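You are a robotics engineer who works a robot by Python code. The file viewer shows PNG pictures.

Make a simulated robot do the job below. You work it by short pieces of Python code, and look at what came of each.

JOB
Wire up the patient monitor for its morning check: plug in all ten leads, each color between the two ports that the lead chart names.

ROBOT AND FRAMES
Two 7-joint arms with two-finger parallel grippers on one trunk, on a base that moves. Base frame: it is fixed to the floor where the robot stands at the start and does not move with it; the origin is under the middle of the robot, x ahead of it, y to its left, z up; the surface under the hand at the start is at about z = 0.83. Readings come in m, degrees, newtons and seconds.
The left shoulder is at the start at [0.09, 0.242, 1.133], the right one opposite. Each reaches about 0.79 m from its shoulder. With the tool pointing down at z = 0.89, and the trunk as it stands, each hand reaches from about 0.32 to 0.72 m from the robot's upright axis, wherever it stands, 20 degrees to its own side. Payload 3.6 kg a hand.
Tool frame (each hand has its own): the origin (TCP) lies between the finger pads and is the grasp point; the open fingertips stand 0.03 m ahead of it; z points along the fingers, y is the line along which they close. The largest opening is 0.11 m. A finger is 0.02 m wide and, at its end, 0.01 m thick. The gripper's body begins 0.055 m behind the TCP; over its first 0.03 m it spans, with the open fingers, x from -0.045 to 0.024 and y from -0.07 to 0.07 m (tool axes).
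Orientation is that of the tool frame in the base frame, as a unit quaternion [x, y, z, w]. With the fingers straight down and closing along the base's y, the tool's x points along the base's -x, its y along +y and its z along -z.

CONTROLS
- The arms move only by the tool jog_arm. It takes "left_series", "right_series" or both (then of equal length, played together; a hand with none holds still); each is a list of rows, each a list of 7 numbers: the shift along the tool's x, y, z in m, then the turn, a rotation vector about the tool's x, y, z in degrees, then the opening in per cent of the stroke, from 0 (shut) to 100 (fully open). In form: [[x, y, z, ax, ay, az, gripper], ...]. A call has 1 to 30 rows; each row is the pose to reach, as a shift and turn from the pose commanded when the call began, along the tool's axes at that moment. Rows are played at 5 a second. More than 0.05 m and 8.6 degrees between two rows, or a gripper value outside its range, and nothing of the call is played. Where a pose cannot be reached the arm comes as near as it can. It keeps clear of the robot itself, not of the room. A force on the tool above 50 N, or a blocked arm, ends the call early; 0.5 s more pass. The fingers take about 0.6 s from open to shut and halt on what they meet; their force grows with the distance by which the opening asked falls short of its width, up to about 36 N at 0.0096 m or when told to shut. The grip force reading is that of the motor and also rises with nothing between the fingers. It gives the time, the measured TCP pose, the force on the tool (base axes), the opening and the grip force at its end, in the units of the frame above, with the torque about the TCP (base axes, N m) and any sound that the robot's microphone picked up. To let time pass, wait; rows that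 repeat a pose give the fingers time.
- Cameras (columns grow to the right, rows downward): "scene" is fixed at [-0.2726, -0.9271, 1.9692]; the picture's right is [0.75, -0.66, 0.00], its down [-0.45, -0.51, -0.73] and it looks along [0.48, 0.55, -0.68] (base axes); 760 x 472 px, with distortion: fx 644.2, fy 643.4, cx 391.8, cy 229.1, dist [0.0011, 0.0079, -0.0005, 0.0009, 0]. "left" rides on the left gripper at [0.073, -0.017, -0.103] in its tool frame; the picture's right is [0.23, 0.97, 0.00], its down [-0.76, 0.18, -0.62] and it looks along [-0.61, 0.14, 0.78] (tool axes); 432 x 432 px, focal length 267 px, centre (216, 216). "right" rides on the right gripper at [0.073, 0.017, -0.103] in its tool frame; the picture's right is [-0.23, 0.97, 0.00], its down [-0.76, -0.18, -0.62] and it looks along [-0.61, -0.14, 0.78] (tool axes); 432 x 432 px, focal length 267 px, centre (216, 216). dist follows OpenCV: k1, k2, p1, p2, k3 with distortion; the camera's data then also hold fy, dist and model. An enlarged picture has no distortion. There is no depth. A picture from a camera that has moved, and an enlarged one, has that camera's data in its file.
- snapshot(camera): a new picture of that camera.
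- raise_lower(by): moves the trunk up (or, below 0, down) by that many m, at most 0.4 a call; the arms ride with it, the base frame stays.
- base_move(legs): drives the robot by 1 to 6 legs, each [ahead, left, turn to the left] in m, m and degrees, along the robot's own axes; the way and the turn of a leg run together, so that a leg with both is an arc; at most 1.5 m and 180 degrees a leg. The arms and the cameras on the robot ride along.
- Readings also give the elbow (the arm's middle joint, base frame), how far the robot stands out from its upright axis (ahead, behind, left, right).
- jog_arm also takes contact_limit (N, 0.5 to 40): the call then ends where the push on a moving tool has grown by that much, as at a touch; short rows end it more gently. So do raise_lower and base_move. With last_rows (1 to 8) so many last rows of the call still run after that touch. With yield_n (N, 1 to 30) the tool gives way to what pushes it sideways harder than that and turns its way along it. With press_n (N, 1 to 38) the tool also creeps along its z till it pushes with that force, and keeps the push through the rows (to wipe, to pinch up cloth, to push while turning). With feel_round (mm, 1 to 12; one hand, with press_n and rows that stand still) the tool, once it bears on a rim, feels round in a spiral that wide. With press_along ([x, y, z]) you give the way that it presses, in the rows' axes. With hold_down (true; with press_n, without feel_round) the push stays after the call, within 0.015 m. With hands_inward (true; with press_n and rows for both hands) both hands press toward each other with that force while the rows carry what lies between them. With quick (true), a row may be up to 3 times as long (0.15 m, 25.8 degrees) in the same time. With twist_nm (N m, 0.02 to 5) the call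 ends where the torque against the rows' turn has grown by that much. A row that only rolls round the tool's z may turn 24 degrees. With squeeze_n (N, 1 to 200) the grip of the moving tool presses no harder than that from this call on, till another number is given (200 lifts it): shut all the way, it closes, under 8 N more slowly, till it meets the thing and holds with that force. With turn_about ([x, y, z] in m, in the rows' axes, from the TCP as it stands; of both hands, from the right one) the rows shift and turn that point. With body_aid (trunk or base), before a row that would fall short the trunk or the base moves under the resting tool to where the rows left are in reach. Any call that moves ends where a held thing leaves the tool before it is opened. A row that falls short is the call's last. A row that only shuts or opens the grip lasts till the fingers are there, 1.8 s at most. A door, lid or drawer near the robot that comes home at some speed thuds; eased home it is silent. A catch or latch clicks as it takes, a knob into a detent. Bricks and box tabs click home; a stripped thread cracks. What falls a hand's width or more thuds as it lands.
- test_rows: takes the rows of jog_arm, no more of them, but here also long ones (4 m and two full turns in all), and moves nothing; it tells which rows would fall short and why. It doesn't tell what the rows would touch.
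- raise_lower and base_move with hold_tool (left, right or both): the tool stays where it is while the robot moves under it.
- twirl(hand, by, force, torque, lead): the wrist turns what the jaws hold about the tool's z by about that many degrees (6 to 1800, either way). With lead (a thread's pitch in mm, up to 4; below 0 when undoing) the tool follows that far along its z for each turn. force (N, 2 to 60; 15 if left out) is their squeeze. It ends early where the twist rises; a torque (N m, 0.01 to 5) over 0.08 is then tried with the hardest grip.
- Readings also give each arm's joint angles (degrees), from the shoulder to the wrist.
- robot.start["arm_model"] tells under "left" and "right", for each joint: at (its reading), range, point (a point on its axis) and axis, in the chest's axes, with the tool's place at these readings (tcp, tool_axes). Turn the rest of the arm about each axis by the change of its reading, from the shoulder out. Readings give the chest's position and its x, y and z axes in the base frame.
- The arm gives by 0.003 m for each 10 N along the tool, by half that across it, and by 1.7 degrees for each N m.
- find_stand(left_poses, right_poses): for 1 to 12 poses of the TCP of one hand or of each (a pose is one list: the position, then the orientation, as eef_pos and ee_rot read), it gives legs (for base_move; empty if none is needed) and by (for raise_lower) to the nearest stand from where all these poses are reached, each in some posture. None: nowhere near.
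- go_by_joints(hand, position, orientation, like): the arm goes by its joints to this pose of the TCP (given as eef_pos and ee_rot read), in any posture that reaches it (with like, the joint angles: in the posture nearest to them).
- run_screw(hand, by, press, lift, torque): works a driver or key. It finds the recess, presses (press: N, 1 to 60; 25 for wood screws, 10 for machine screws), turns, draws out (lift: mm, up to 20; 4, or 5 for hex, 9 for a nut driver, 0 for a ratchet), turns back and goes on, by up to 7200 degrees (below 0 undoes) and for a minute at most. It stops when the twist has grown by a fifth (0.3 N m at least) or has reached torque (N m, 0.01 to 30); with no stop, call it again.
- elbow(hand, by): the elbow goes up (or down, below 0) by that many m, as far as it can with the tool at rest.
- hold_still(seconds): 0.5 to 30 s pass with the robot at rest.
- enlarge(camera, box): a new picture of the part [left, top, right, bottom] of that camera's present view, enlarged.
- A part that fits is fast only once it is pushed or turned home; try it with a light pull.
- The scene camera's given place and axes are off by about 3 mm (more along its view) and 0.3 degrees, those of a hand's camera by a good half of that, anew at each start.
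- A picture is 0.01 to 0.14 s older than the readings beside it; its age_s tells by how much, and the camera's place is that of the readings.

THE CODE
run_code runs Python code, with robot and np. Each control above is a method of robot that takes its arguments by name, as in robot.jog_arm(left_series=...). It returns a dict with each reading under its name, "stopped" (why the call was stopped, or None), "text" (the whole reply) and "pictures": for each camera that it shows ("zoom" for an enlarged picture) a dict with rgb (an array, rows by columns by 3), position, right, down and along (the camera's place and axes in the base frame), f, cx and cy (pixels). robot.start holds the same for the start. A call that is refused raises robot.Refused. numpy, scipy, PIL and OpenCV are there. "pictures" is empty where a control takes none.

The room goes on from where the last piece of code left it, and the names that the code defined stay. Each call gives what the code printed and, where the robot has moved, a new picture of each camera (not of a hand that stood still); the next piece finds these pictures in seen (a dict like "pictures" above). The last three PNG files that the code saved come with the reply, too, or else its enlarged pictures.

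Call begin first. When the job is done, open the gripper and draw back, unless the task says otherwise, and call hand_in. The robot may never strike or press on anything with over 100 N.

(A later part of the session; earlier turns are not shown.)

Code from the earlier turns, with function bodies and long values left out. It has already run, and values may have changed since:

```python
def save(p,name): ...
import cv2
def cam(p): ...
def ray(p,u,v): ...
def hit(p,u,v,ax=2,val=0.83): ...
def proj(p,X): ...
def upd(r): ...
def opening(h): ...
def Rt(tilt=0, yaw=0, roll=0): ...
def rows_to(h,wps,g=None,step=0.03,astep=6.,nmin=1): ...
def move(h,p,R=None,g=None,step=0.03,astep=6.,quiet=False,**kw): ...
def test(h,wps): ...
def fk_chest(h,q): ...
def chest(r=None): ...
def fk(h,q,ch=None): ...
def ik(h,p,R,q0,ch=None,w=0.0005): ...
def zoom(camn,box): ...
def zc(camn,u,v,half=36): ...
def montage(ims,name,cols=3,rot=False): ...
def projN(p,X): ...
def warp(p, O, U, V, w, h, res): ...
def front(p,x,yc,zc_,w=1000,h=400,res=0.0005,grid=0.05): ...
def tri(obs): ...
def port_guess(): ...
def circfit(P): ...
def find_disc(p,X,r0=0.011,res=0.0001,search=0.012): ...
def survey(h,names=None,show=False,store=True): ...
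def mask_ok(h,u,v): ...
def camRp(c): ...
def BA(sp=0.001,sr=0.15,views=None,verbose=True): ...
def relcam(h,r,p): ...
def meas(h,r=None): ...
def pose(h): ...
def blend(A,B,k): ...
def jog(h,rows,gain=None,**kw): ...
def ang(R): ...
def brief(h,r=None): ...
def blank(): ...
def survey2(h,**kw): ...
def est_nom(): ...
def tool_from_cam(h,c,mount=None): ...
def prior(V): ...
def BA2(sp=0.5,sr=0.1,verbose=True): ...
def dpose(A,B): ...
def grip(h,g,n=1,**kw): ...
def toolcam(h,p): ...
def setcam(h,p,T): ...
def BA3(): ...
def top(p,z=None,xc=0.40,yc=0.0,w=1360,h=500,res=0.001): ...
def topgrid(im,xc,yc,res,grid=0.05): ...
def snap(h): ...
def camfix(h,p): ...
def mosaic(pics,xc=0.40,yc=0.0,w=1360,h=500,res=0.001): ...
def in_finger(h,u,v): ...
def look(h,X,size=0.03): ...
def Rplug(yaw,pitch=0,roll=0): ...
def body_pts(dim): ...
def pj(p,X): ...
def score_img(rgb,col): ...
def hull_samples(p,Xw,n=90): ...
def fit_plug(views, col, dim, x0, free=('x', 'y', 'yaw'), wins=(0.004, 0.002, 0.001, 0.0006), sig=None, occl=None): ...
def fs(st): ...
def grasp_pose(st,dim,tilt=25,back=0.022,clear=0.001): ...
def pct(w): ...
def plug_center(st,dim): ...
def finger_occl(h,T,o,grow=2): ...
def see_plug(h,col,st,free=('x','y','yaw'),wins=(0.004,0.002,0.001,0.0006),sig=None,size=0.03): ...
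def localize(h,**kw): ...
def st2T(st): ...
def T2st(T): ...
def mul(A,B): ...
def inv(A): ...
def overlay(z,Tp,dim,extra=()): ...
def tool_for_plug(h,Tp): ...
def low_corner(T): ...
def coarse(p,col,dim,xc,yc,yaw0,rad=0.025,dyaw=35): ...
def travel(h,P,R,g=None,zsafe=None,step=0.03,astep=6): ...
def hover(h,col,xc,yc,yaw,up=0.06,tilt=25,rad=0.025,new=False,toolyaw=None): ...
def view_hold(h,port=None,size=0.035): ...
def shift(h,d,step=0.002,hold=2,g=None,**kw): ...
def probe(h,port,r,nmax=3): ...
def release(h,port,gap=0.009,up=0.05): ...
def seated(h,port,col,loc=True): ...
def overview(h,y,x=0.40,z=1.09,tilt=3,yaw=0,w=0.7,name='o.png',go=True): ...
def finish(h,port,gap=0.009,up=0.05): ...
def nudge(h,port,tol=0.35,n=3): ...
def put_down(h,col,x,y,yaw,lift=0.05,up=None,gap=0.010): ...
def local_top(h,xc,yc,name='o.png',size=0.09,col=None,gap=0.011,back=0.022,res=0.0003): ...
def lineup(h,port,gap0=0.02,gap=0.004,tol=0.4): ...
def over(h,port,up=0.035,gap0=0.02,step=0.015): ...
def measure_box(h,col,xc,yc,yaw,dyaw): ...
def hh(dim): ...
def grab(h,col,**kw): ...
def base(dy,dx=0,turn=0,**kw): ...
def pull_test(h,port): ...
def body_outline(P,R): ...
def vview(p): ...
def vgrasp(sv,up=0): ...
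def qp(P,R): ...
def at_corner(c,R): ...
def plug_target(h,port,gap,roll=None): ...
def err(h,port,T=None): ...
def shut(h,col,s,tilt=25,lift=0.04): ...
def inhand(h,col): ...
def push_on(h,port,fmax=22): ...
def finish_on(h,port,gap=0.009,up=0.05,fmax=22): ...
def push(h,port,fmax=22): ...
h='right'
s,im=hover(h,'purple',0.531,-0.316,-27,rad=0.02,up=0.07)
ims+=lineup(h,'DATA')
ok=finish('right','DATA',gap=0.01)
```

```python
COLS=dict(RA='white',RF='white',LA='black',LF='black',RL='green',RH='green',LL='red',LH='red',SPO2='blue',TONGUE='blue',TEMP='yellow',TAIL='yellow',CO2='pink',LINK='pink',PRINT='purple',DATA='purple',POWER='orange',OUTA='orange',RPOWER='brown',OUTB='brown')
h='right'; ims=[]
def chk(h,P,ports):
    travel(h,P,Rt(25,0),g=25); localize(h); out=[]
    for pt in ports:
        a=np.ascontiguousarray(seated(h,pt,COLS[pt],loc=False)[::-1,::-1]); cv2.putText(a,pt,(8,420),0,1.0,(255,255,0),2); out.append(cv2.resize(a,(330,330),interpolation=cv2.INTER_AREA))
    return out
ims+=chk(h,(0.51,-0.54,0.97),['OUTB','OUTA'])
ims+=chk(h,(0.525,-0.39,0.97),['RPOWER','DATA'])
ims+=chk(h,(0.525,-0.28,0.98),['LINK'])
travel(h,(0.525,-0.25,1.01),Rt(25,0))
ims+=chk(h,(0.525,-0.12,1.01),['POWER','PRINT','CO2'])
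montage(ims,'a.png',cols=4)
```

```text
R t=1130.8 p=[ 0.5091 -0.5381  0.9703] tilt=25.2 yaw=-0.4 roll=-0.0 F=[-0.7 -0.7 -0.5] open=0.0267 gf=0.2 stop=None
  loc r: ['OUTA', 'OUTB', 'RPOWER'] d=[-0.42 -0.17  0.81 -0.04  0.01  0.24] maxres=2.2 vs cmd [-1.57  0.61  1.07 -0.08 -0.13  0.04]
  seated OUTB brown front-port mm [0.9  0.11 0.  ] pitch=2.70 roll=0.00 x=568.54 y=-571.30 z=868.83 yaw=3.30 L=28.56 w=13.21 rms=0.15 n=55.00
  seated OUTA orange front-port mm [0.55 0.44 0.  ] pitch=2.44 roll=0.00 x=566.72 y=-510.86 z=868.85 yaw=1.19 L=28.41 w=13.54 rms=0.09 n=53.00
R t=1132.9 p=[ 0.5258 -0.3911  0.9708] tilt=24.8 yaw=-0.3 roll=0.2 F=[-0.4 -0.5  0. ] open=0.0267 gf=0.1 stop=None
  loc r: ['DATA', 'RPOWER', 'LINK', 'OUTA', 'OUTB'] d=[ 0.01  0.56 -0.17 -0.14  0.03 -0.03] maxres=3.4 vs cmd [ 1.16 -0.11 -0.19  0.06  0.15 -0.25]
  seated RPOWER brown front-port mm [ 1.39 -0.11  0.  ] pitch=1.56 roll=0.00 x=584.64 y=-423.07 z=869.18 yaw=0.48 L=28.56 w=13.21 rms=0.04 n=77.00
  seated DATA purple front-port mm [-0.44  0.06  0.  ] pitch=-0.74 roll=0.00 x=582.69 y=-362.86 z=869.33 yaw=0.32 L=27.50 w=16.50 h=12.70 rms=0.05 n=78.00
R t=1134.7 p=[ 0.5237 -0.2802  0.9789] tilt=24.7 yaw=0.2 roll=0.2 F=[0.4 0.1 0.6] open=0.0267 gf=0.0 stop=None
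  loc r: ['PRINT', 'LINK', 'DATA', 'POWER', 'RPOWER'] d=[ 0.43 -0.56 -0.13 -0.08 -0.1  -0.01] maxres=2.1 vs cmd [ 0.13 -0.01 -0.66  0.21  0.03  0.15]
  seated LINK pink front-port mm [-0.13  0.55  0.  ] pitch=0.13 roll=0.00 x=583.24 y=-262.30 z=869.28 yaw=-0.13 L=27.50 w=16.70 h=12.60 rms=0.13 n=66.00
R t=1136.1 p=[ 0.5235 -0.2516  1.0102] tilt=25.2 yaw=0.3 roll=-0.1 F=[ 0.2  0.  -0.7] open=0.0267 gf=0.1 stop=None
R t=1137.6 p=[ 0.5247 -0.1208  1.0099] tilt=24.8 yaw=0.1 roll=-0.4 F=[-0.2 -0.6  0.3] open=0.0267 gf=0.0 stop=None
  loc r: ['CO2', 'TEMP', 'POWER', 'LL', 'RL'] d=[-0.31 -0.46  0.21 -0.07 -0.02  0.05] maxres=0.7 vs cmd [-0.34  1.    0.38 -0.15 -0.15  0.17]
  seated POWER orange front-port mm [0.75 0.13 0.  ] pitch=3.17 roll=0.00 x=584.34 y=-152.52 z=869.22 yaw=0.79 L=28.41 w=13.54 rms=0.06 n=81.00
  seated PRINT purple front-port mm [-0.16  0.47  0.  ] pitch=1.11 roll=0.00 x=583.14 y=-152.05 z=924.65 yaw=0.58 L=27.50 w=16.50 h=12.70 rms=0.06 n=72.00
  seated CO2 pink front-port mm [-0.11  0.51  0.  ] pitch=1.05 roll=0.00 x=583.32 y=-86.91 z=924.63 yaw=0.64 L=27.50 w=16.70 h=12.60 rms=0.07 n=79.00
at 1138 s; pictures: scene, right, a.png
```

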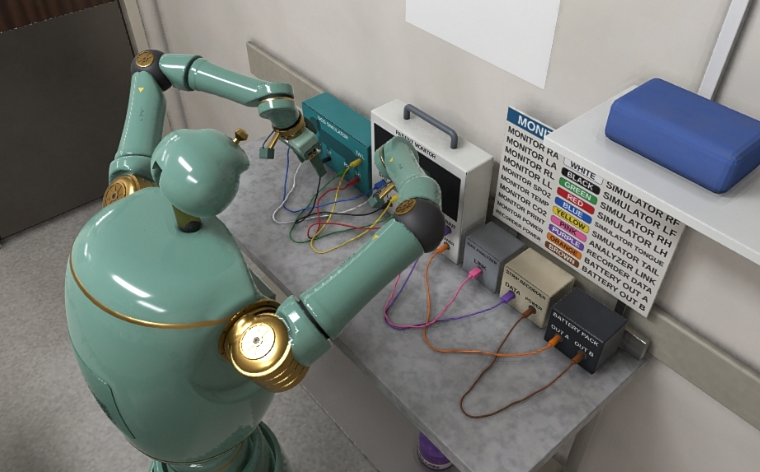

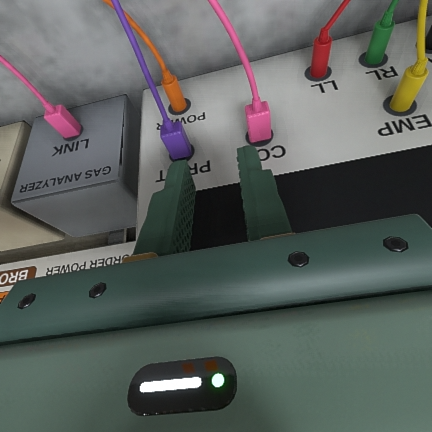

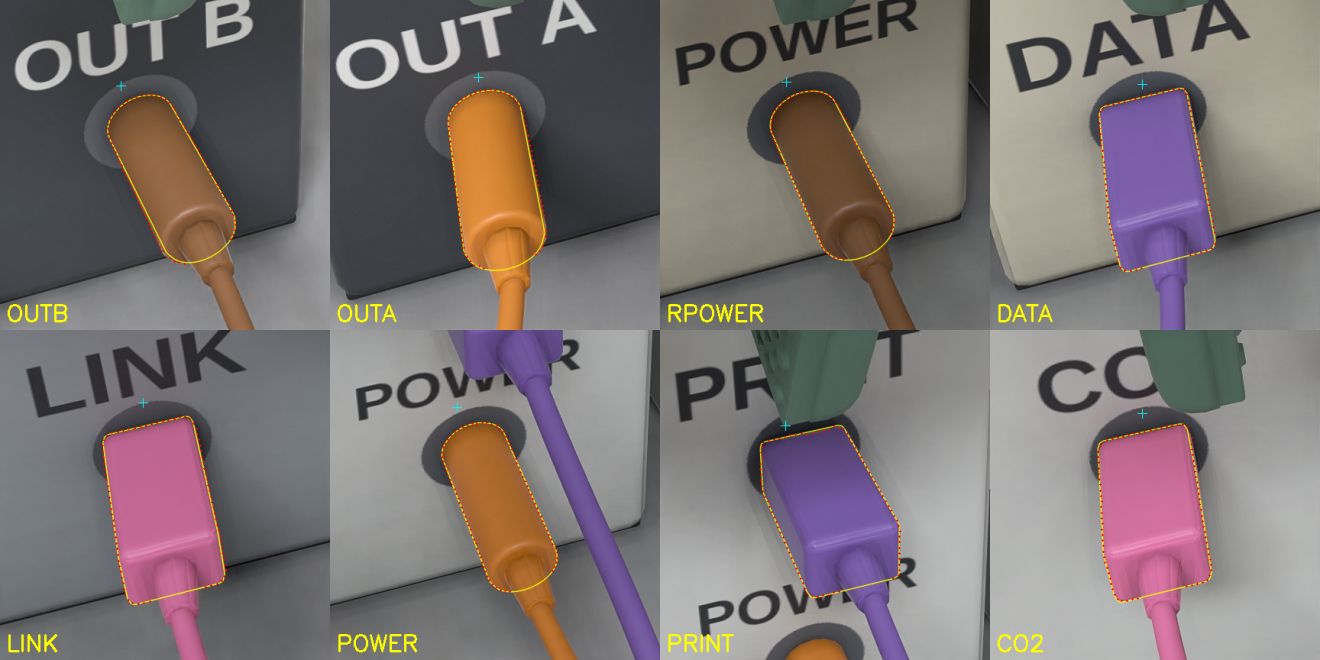

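```python
travel('right',(0.45,-0.16,1.06),Rt(22,0))
travel('right',(0.37,-0.36,1.08),Rt(18,0),g=100)
base(0.12)
h='left'; ims=[]
travel(h,(0.44,0.10,1.06),Rt(24,0),g=25)
ims+=chk(h,(0.525,-0.005,1.01),['LL','RL','TEMP'])
ims+=chk(h,(0.525,0.085,1.01),['LA','RA','SPO2'])
ims+=chk(h,(0.525,0.225,1.015),['TAIL','LH','RH'])
ims+=chk(h,(0.525,0.375,1.01),['LF','RF','TONGUE'])
montage(ims,'a.png',cols=4)
```

```text
R t=1139.3 p=[ 0.4498 -0.1604  1.0604] tilt=21.9 yaw=-0.2 roll=0.2 F=[ 0.  -1.   0.4] open=0.0267 gf=0.0 stop=None
R t=1141.3 p=[ 0.3693 -0.3603  1.0804] tilt=17.9 yaw=0.3 roll=0.2 F=[ 0.   0.1 -0.6] open=0.1101 gf=0.0 stop=None
base [-0.0977, 0.0203, 0.6] None
R t=1143.4 p=[ 0.3679 -0.2398  1.0802] tilt=17.9 yaw=-0.0 roll=0.0 F=[ 0.1  0.2 -1.2] open=0.1101 gf=0.0 stop=None
L t=1143.4 p=[0.3805 0.2372 1.0806] tilt=20.0 yaw=-0.2 roll=0.0 F=[ 0.   0.3 -0.1] open=0.0661 gf=0.0 stop=None
L t=1145.7 p=[0.4411 0.1006 1.0592] tilt=23.8 yaw=0.2 roll=-0.0 F=[ 0.5 -0.4  0. ] open=0.0280 gf=0.2 stop=None
L t=1147.4 p=[ 0.5245 -0.0048  1.0109] tilt=25.0 yaw=-0.2 roll=0.0 F=[-0.5  0.2  0. ] open=0.0280 gf=0.1 stop=None
  loc l: ['TEMP', 'CO2', 'SPO2', 'LL', 'RL'] d=[ 0.25  0.49  0.06 -0.01 -0.01  0.04] maxres=0.6 vs cmd [ 0.31  0.5  -0.23 -0.12  0.05 -0.04]
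  seated LL red front-port mm [0.7  0.17 0.  ] pitch=0.82 roll=0.00 x=584.16 y=-27.14 z=869.40 yaw=-0.13 L=28.70 w=13.30 rms=0.07 n=79.00
  seated RL green front-port mm [0.85 0.2  0.  ] pitch=1.78 roll=0.00 x=584.38 y=18.01 z=869.39 yaw=-0.28 L=28.70 w=13.20 rms=0.03 n=76.00
  seated TEMP yellow front-port mm [0.75 0.09 0.  ] pitch=1.88 roll=0.00 x=584.27 y=17.85 z=924.65 yaw=-0.35 L=28.66 w=13.55 rms=0.09 n=70.00
L t=1148.9 p=[0.5249 0.0851 1.01  ] tilt=25.1 yaw=-0.2 roll=-0.2 F=[0.2 1.  0.1] open=0.0280 gf=0.0 stop=None
  loc l: ['SPO2', 'TEMP', 'TAIL', 'LA', 'RA'] d=[-0.32  0.6  -0.34 -0.01 -0.06  0.06] maxres=1.1 vs cmd [ 0.16  0.29 -0.12 -0.09  0.04  0.06]
  seated LA black front-port mm [0.62 0.14 0.  ] pitch=0.39 roll=0.00 x=584.23 y=63.07 z=869.36 yaw=-0.08 L=28.88 w=13.05 rms=0.07 n=79.00
  seated RA white front-port mm [ 0.38 -0.13  0.  ] pitch=0.49 roll=0.00 x=584.05 y=108.16 z=869.36 yaw=-0.21 L=28.72 w=13.68 rms=0.05 n=81.00
  seated SPO2 blue front-port mm [-0.7  -0.17  0.  ] pitch=0.09 roll=0.00 x=583.01 y=84.89 z=924.61 yaw=-0.21 L=27.50 w=16.50 h=12.70 rms=0.07 n=66.00
L t=1150.9 p=[0.5244 0.2257 1.0158] tilt=25.0 yaw=-0.0 roll=-0.1 F=[ 0.   0.  -0.3] open=0.0280 gf=0.1 stop=None
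  loc l: ['TAIL', 'SPO2', 'LH', 'RH', 'RA'] d=[-0.08  0.99  0.28 -0.1  -0.01  0.19] maxres=1.6 vs cmd [-0.85 -0.33  0.57  0.24 -0.11  0.13]
  seated TAIL yellow front-port mm [0.62 0.08 0.  ] pitch=1.07 roll=0.00 x=584.50 y=185.45 z=939.66 yaw=0.35 L=28.66 w=13.55 rms=0.07 n=78.00
  seated LH red front-port mm [0.64 0.11 0.  ] pitch=0.35 roll=0.00 x=584.29 y=198.48 z=869.41 yaw=0.67 L=28.70 w=13.30 rms=0.10 n=80.00
  seated RH green front-port mm [0.71 0.13 0.  ] pitch=1.55 roll=0.00 x=584.34 y=248.62 z=869.45 yaw=-0.02 L=28.70 w=13.20 rms=0.04 n=79.00
L t=1153.2 p=[0.5252 0.3746 1.0076] tilt=24.8 yaw=-0.3 roll=-0.3 F=[0.7 0.  0.7] open=0.0280 gf=0.0 stop=None
  loc l: ['RF', 'LF', 'RH'] d=[-0.43  0.74  1.39 -0.02 -0.    0.02] maxres=1.1 vs cmd [-0.05  0.55 -0.52 -0.17  0.14 -0.11]
  seated LF black front-port mm [ 0.55 -0.05  0.  ] pitch=0.77 roll=0.00 x=584.17 y=328.72 z=869.49 yaw=-0.03 L=28.88 w=13.05 rms=0.02 n=79.00
  seated RF white front-port mm [ 0.46 -0.13  0.  ] pitch=0.17 roll=0.00 x=584.19 y=378.97 z=869.45 yaw=0.29 L=28.72 w=13.68 rms=0.02 n=81.00
  seated TONGUE blue front-port mm [-0.17 -0.21  0.  ] pitch=-0.37 roll=0.00 x=583.54 y=422.01 z=924.69 yaw=0.09 L=27.50 w=16.50 h=12.70 rms=0.06 n=79.00
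at 1154 s; pictures: scene, right, left, a.png
```

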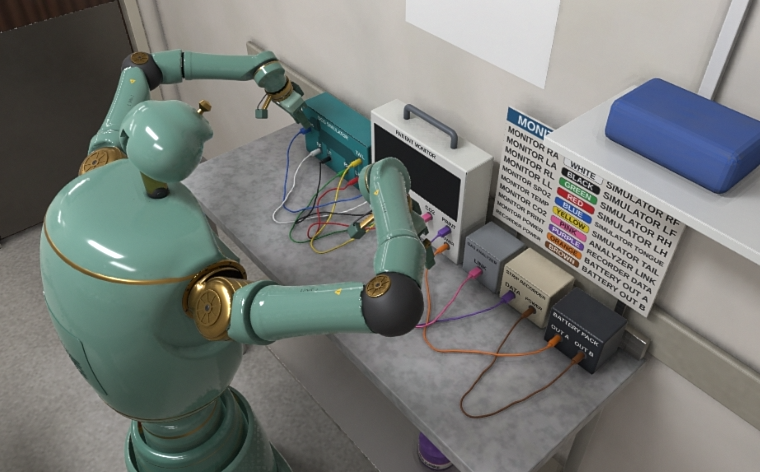

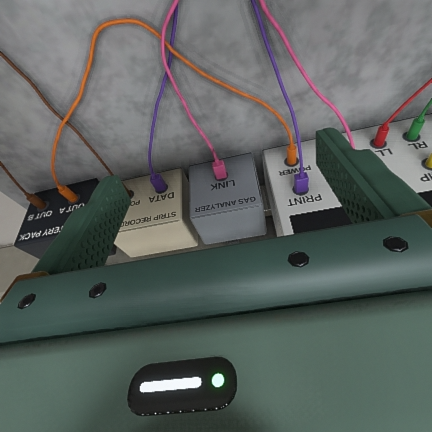

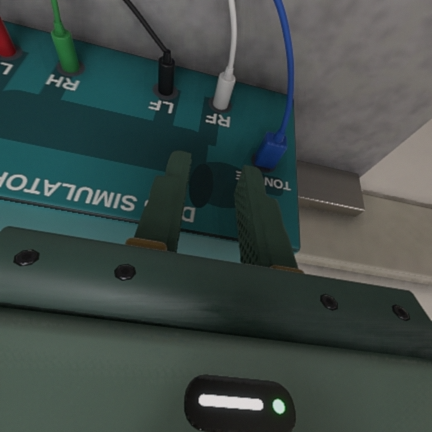

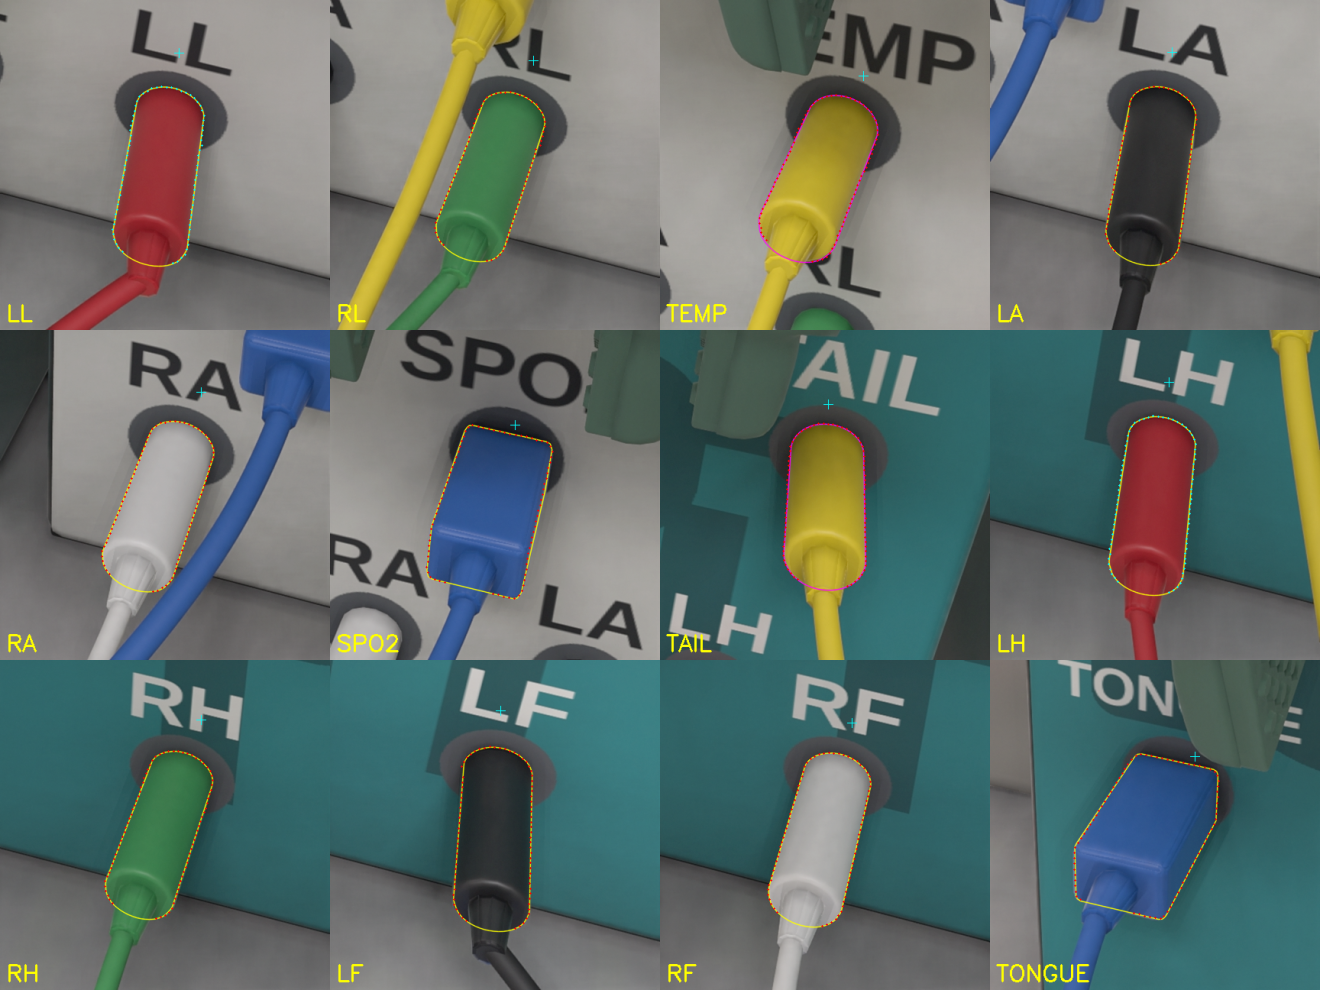

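```python
travel('left',(0.45,0.35,1.06),Rt(22,0))
travel('left',(0.37,0.28,1.08),Rt(18,0),g=100)
base(0,dx=-0.2)
robot.hold_still(seconds=3)
z=zoom('scene',[470,100,700,330]); montage([z['rgb']],'a.png')
z=zoom('scene',[250,90,660,440]); montage([z['rgb']],'b.png')
montage([robot.start['pictures']['scene']['rgb']],'c.png')
```

```text
L t=1155.0 p=[0.4513 0.3484 1.061 ] tilt=22.4 yaw=0.4 roll=0.5 F=[-0.2 -0.2  0.2] open=0.0280 gf=0.0 stop=None
L t=1156.2 p=[0.3698 0.2804 1.0802] tilt=18.2 yaw=0.0 roll=0.2 F=[-0.9 -0.2  0.4] open=0.1100 gf=0.0 stop=None
base [-0.2885, 0.027, 0.4] stopped in leg 1: the robot was blocked (the scanner: something stands in the base's way); the commanded pose is now the measured one
R t=1162.6 p=[ 0.1803 -0.2394  1.0786] tilt=17.9 yaw=-0.0 roll=0.0 F=[ 0.5 -0.7 -1. ] open=0.1101 gf=0.1 stop=None
L t=1162.6 p=[0.1809 0.2793 1.0796] tilt=18.1 yaw=-0.1 roll=0.1 F=[-0.3  0.1  0.1] open=0.1100 gf=0.0 stop=None
at 1166 s; pictures: scene, right, left, a.png, b.png, c.png
```

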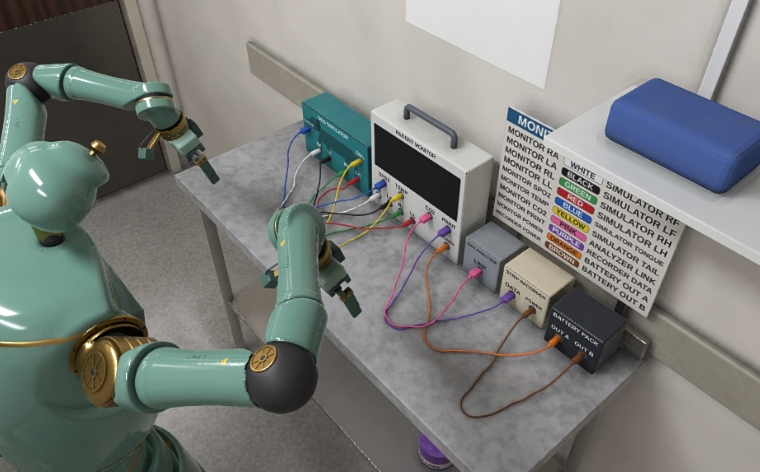

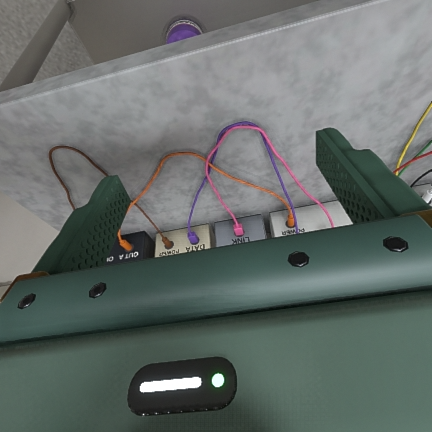

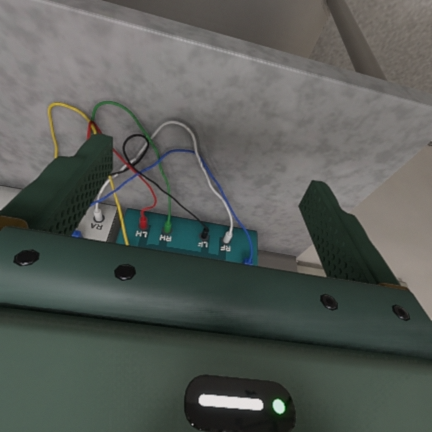

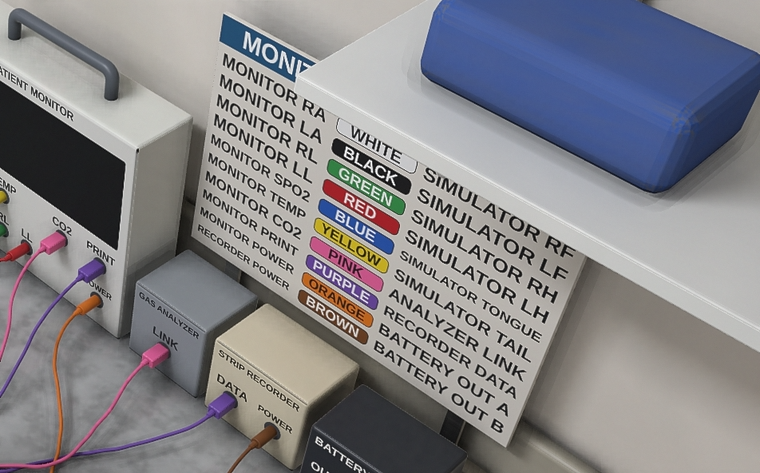

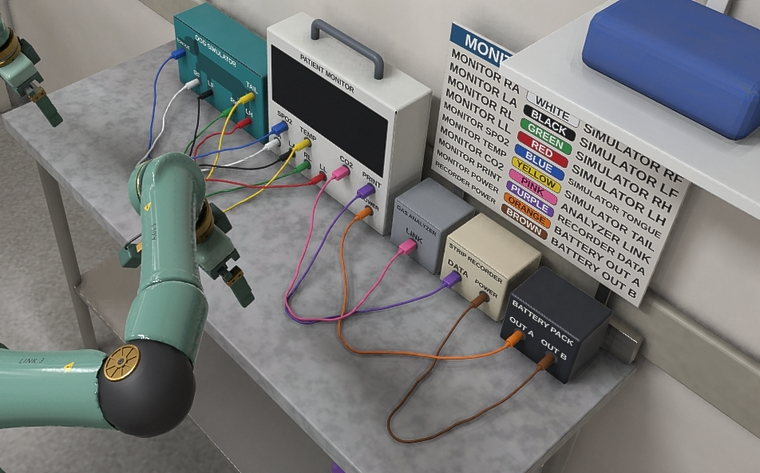

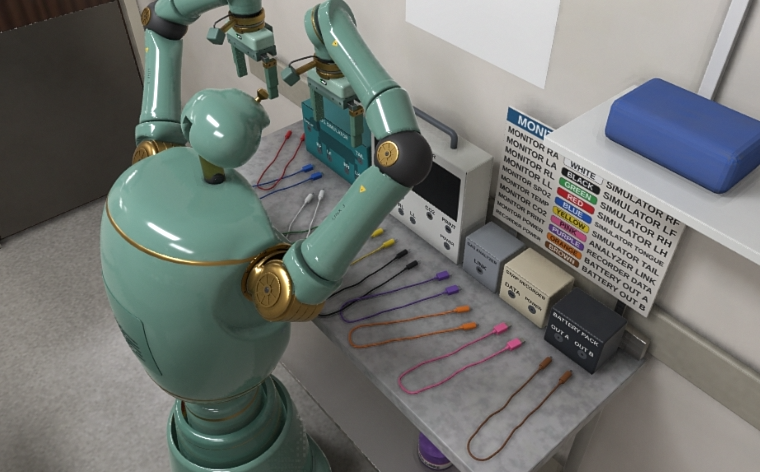

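```python
base(0,dx=0.08)
r=robot.hold_still(seconds=2); print(r['text'][:900])
```

```text
base [-0.2044, 0.025, 0.3] None
R t=1167.8 p=[ 0.2588 -0.2394  1.0795] tilt=17.9 yaw=-0.0 roll=0.0 F=[-0.1  0.2 -0.7] open=0.1101 gf=0.1 stop=None
L t=1167.8 p=[0.2599 0.2784 1.0795] tilt=18.1 yaw=-0.1 roll=0.2 F=[ 0.3 -0.4  0.1] open=0.1100 gf=0.1 stop=None
time_s: 1169.8
left_eef_pos: [0.2599, 0.2784, 1.0795]
left_ee_rot: [0.001, 0.988, 0.001, 0.157]
left_force: [-0.3, -0.6, 0.2]
left_mean force: [-0.04, -0.11, 0.11]
left_moment: [-0.02, -0.01, 0.02]
left_opening: 0.11
left_grasp_force: 0.1
left_joint angles: [145.3, 56.0, -117.6, 121.7, -108.4, 93.2, -147.0]
left_elbow: [0.0291, 0.5127, 1.2633]
right_eef_pos: [0.2588, -0.2395, 1.0795]
right_ee_rot: [0.0, 0.988, 0.0, 0.156]
right_force: [0.1, 0.2, 0.0]
right_mean force: [-0.18, 0.15, 0.05]
right_moment: [-0.01, -0.01, 0.03]
right_opening: 0.1101
right_grasp_force: 0.0
right_joint angles: [149.4, 57.9, -122.4, 122.3, -107.1, 91.7, -148.2]
right_elbow: [0.0228, -0.4686, 1.2682]
trunk travel left (down, up): [-0.254, 0.509]
robot x, y, heading: [-0.2045, 0.025, 0.3]
stands out: [0.493, 0.319, 0.558, 0.566]
chest position: [-0.1367, 0.0245, 1.1406]
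chest axes: [[0.9813, 0.0061, -0.1926], [-0.0
at 1170 s; pictures: scene, right, left
```

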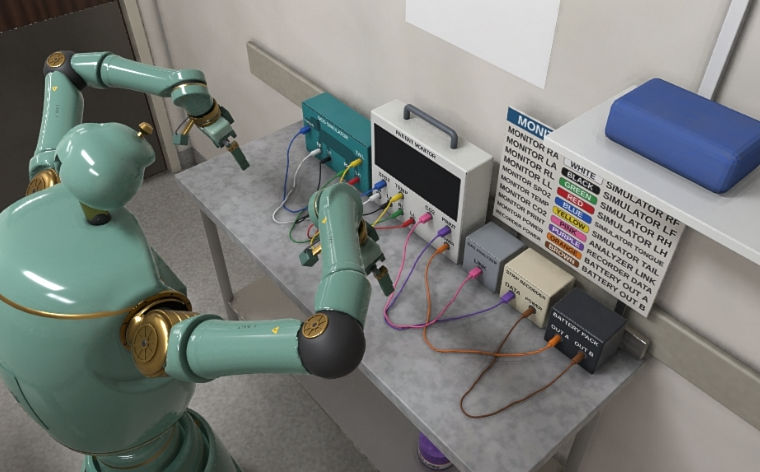

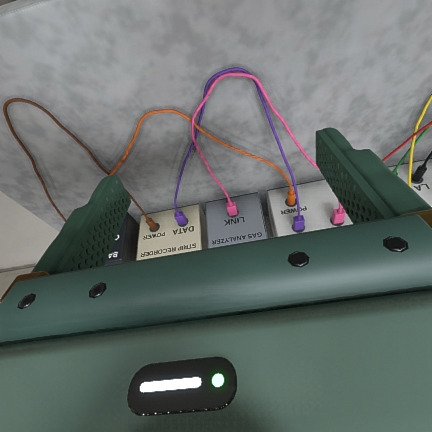

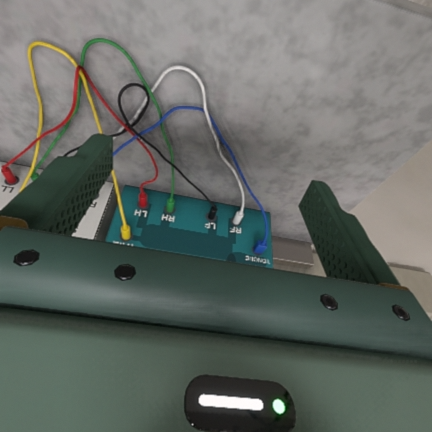

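Request:
hand_in()

```text
Handed in.
```

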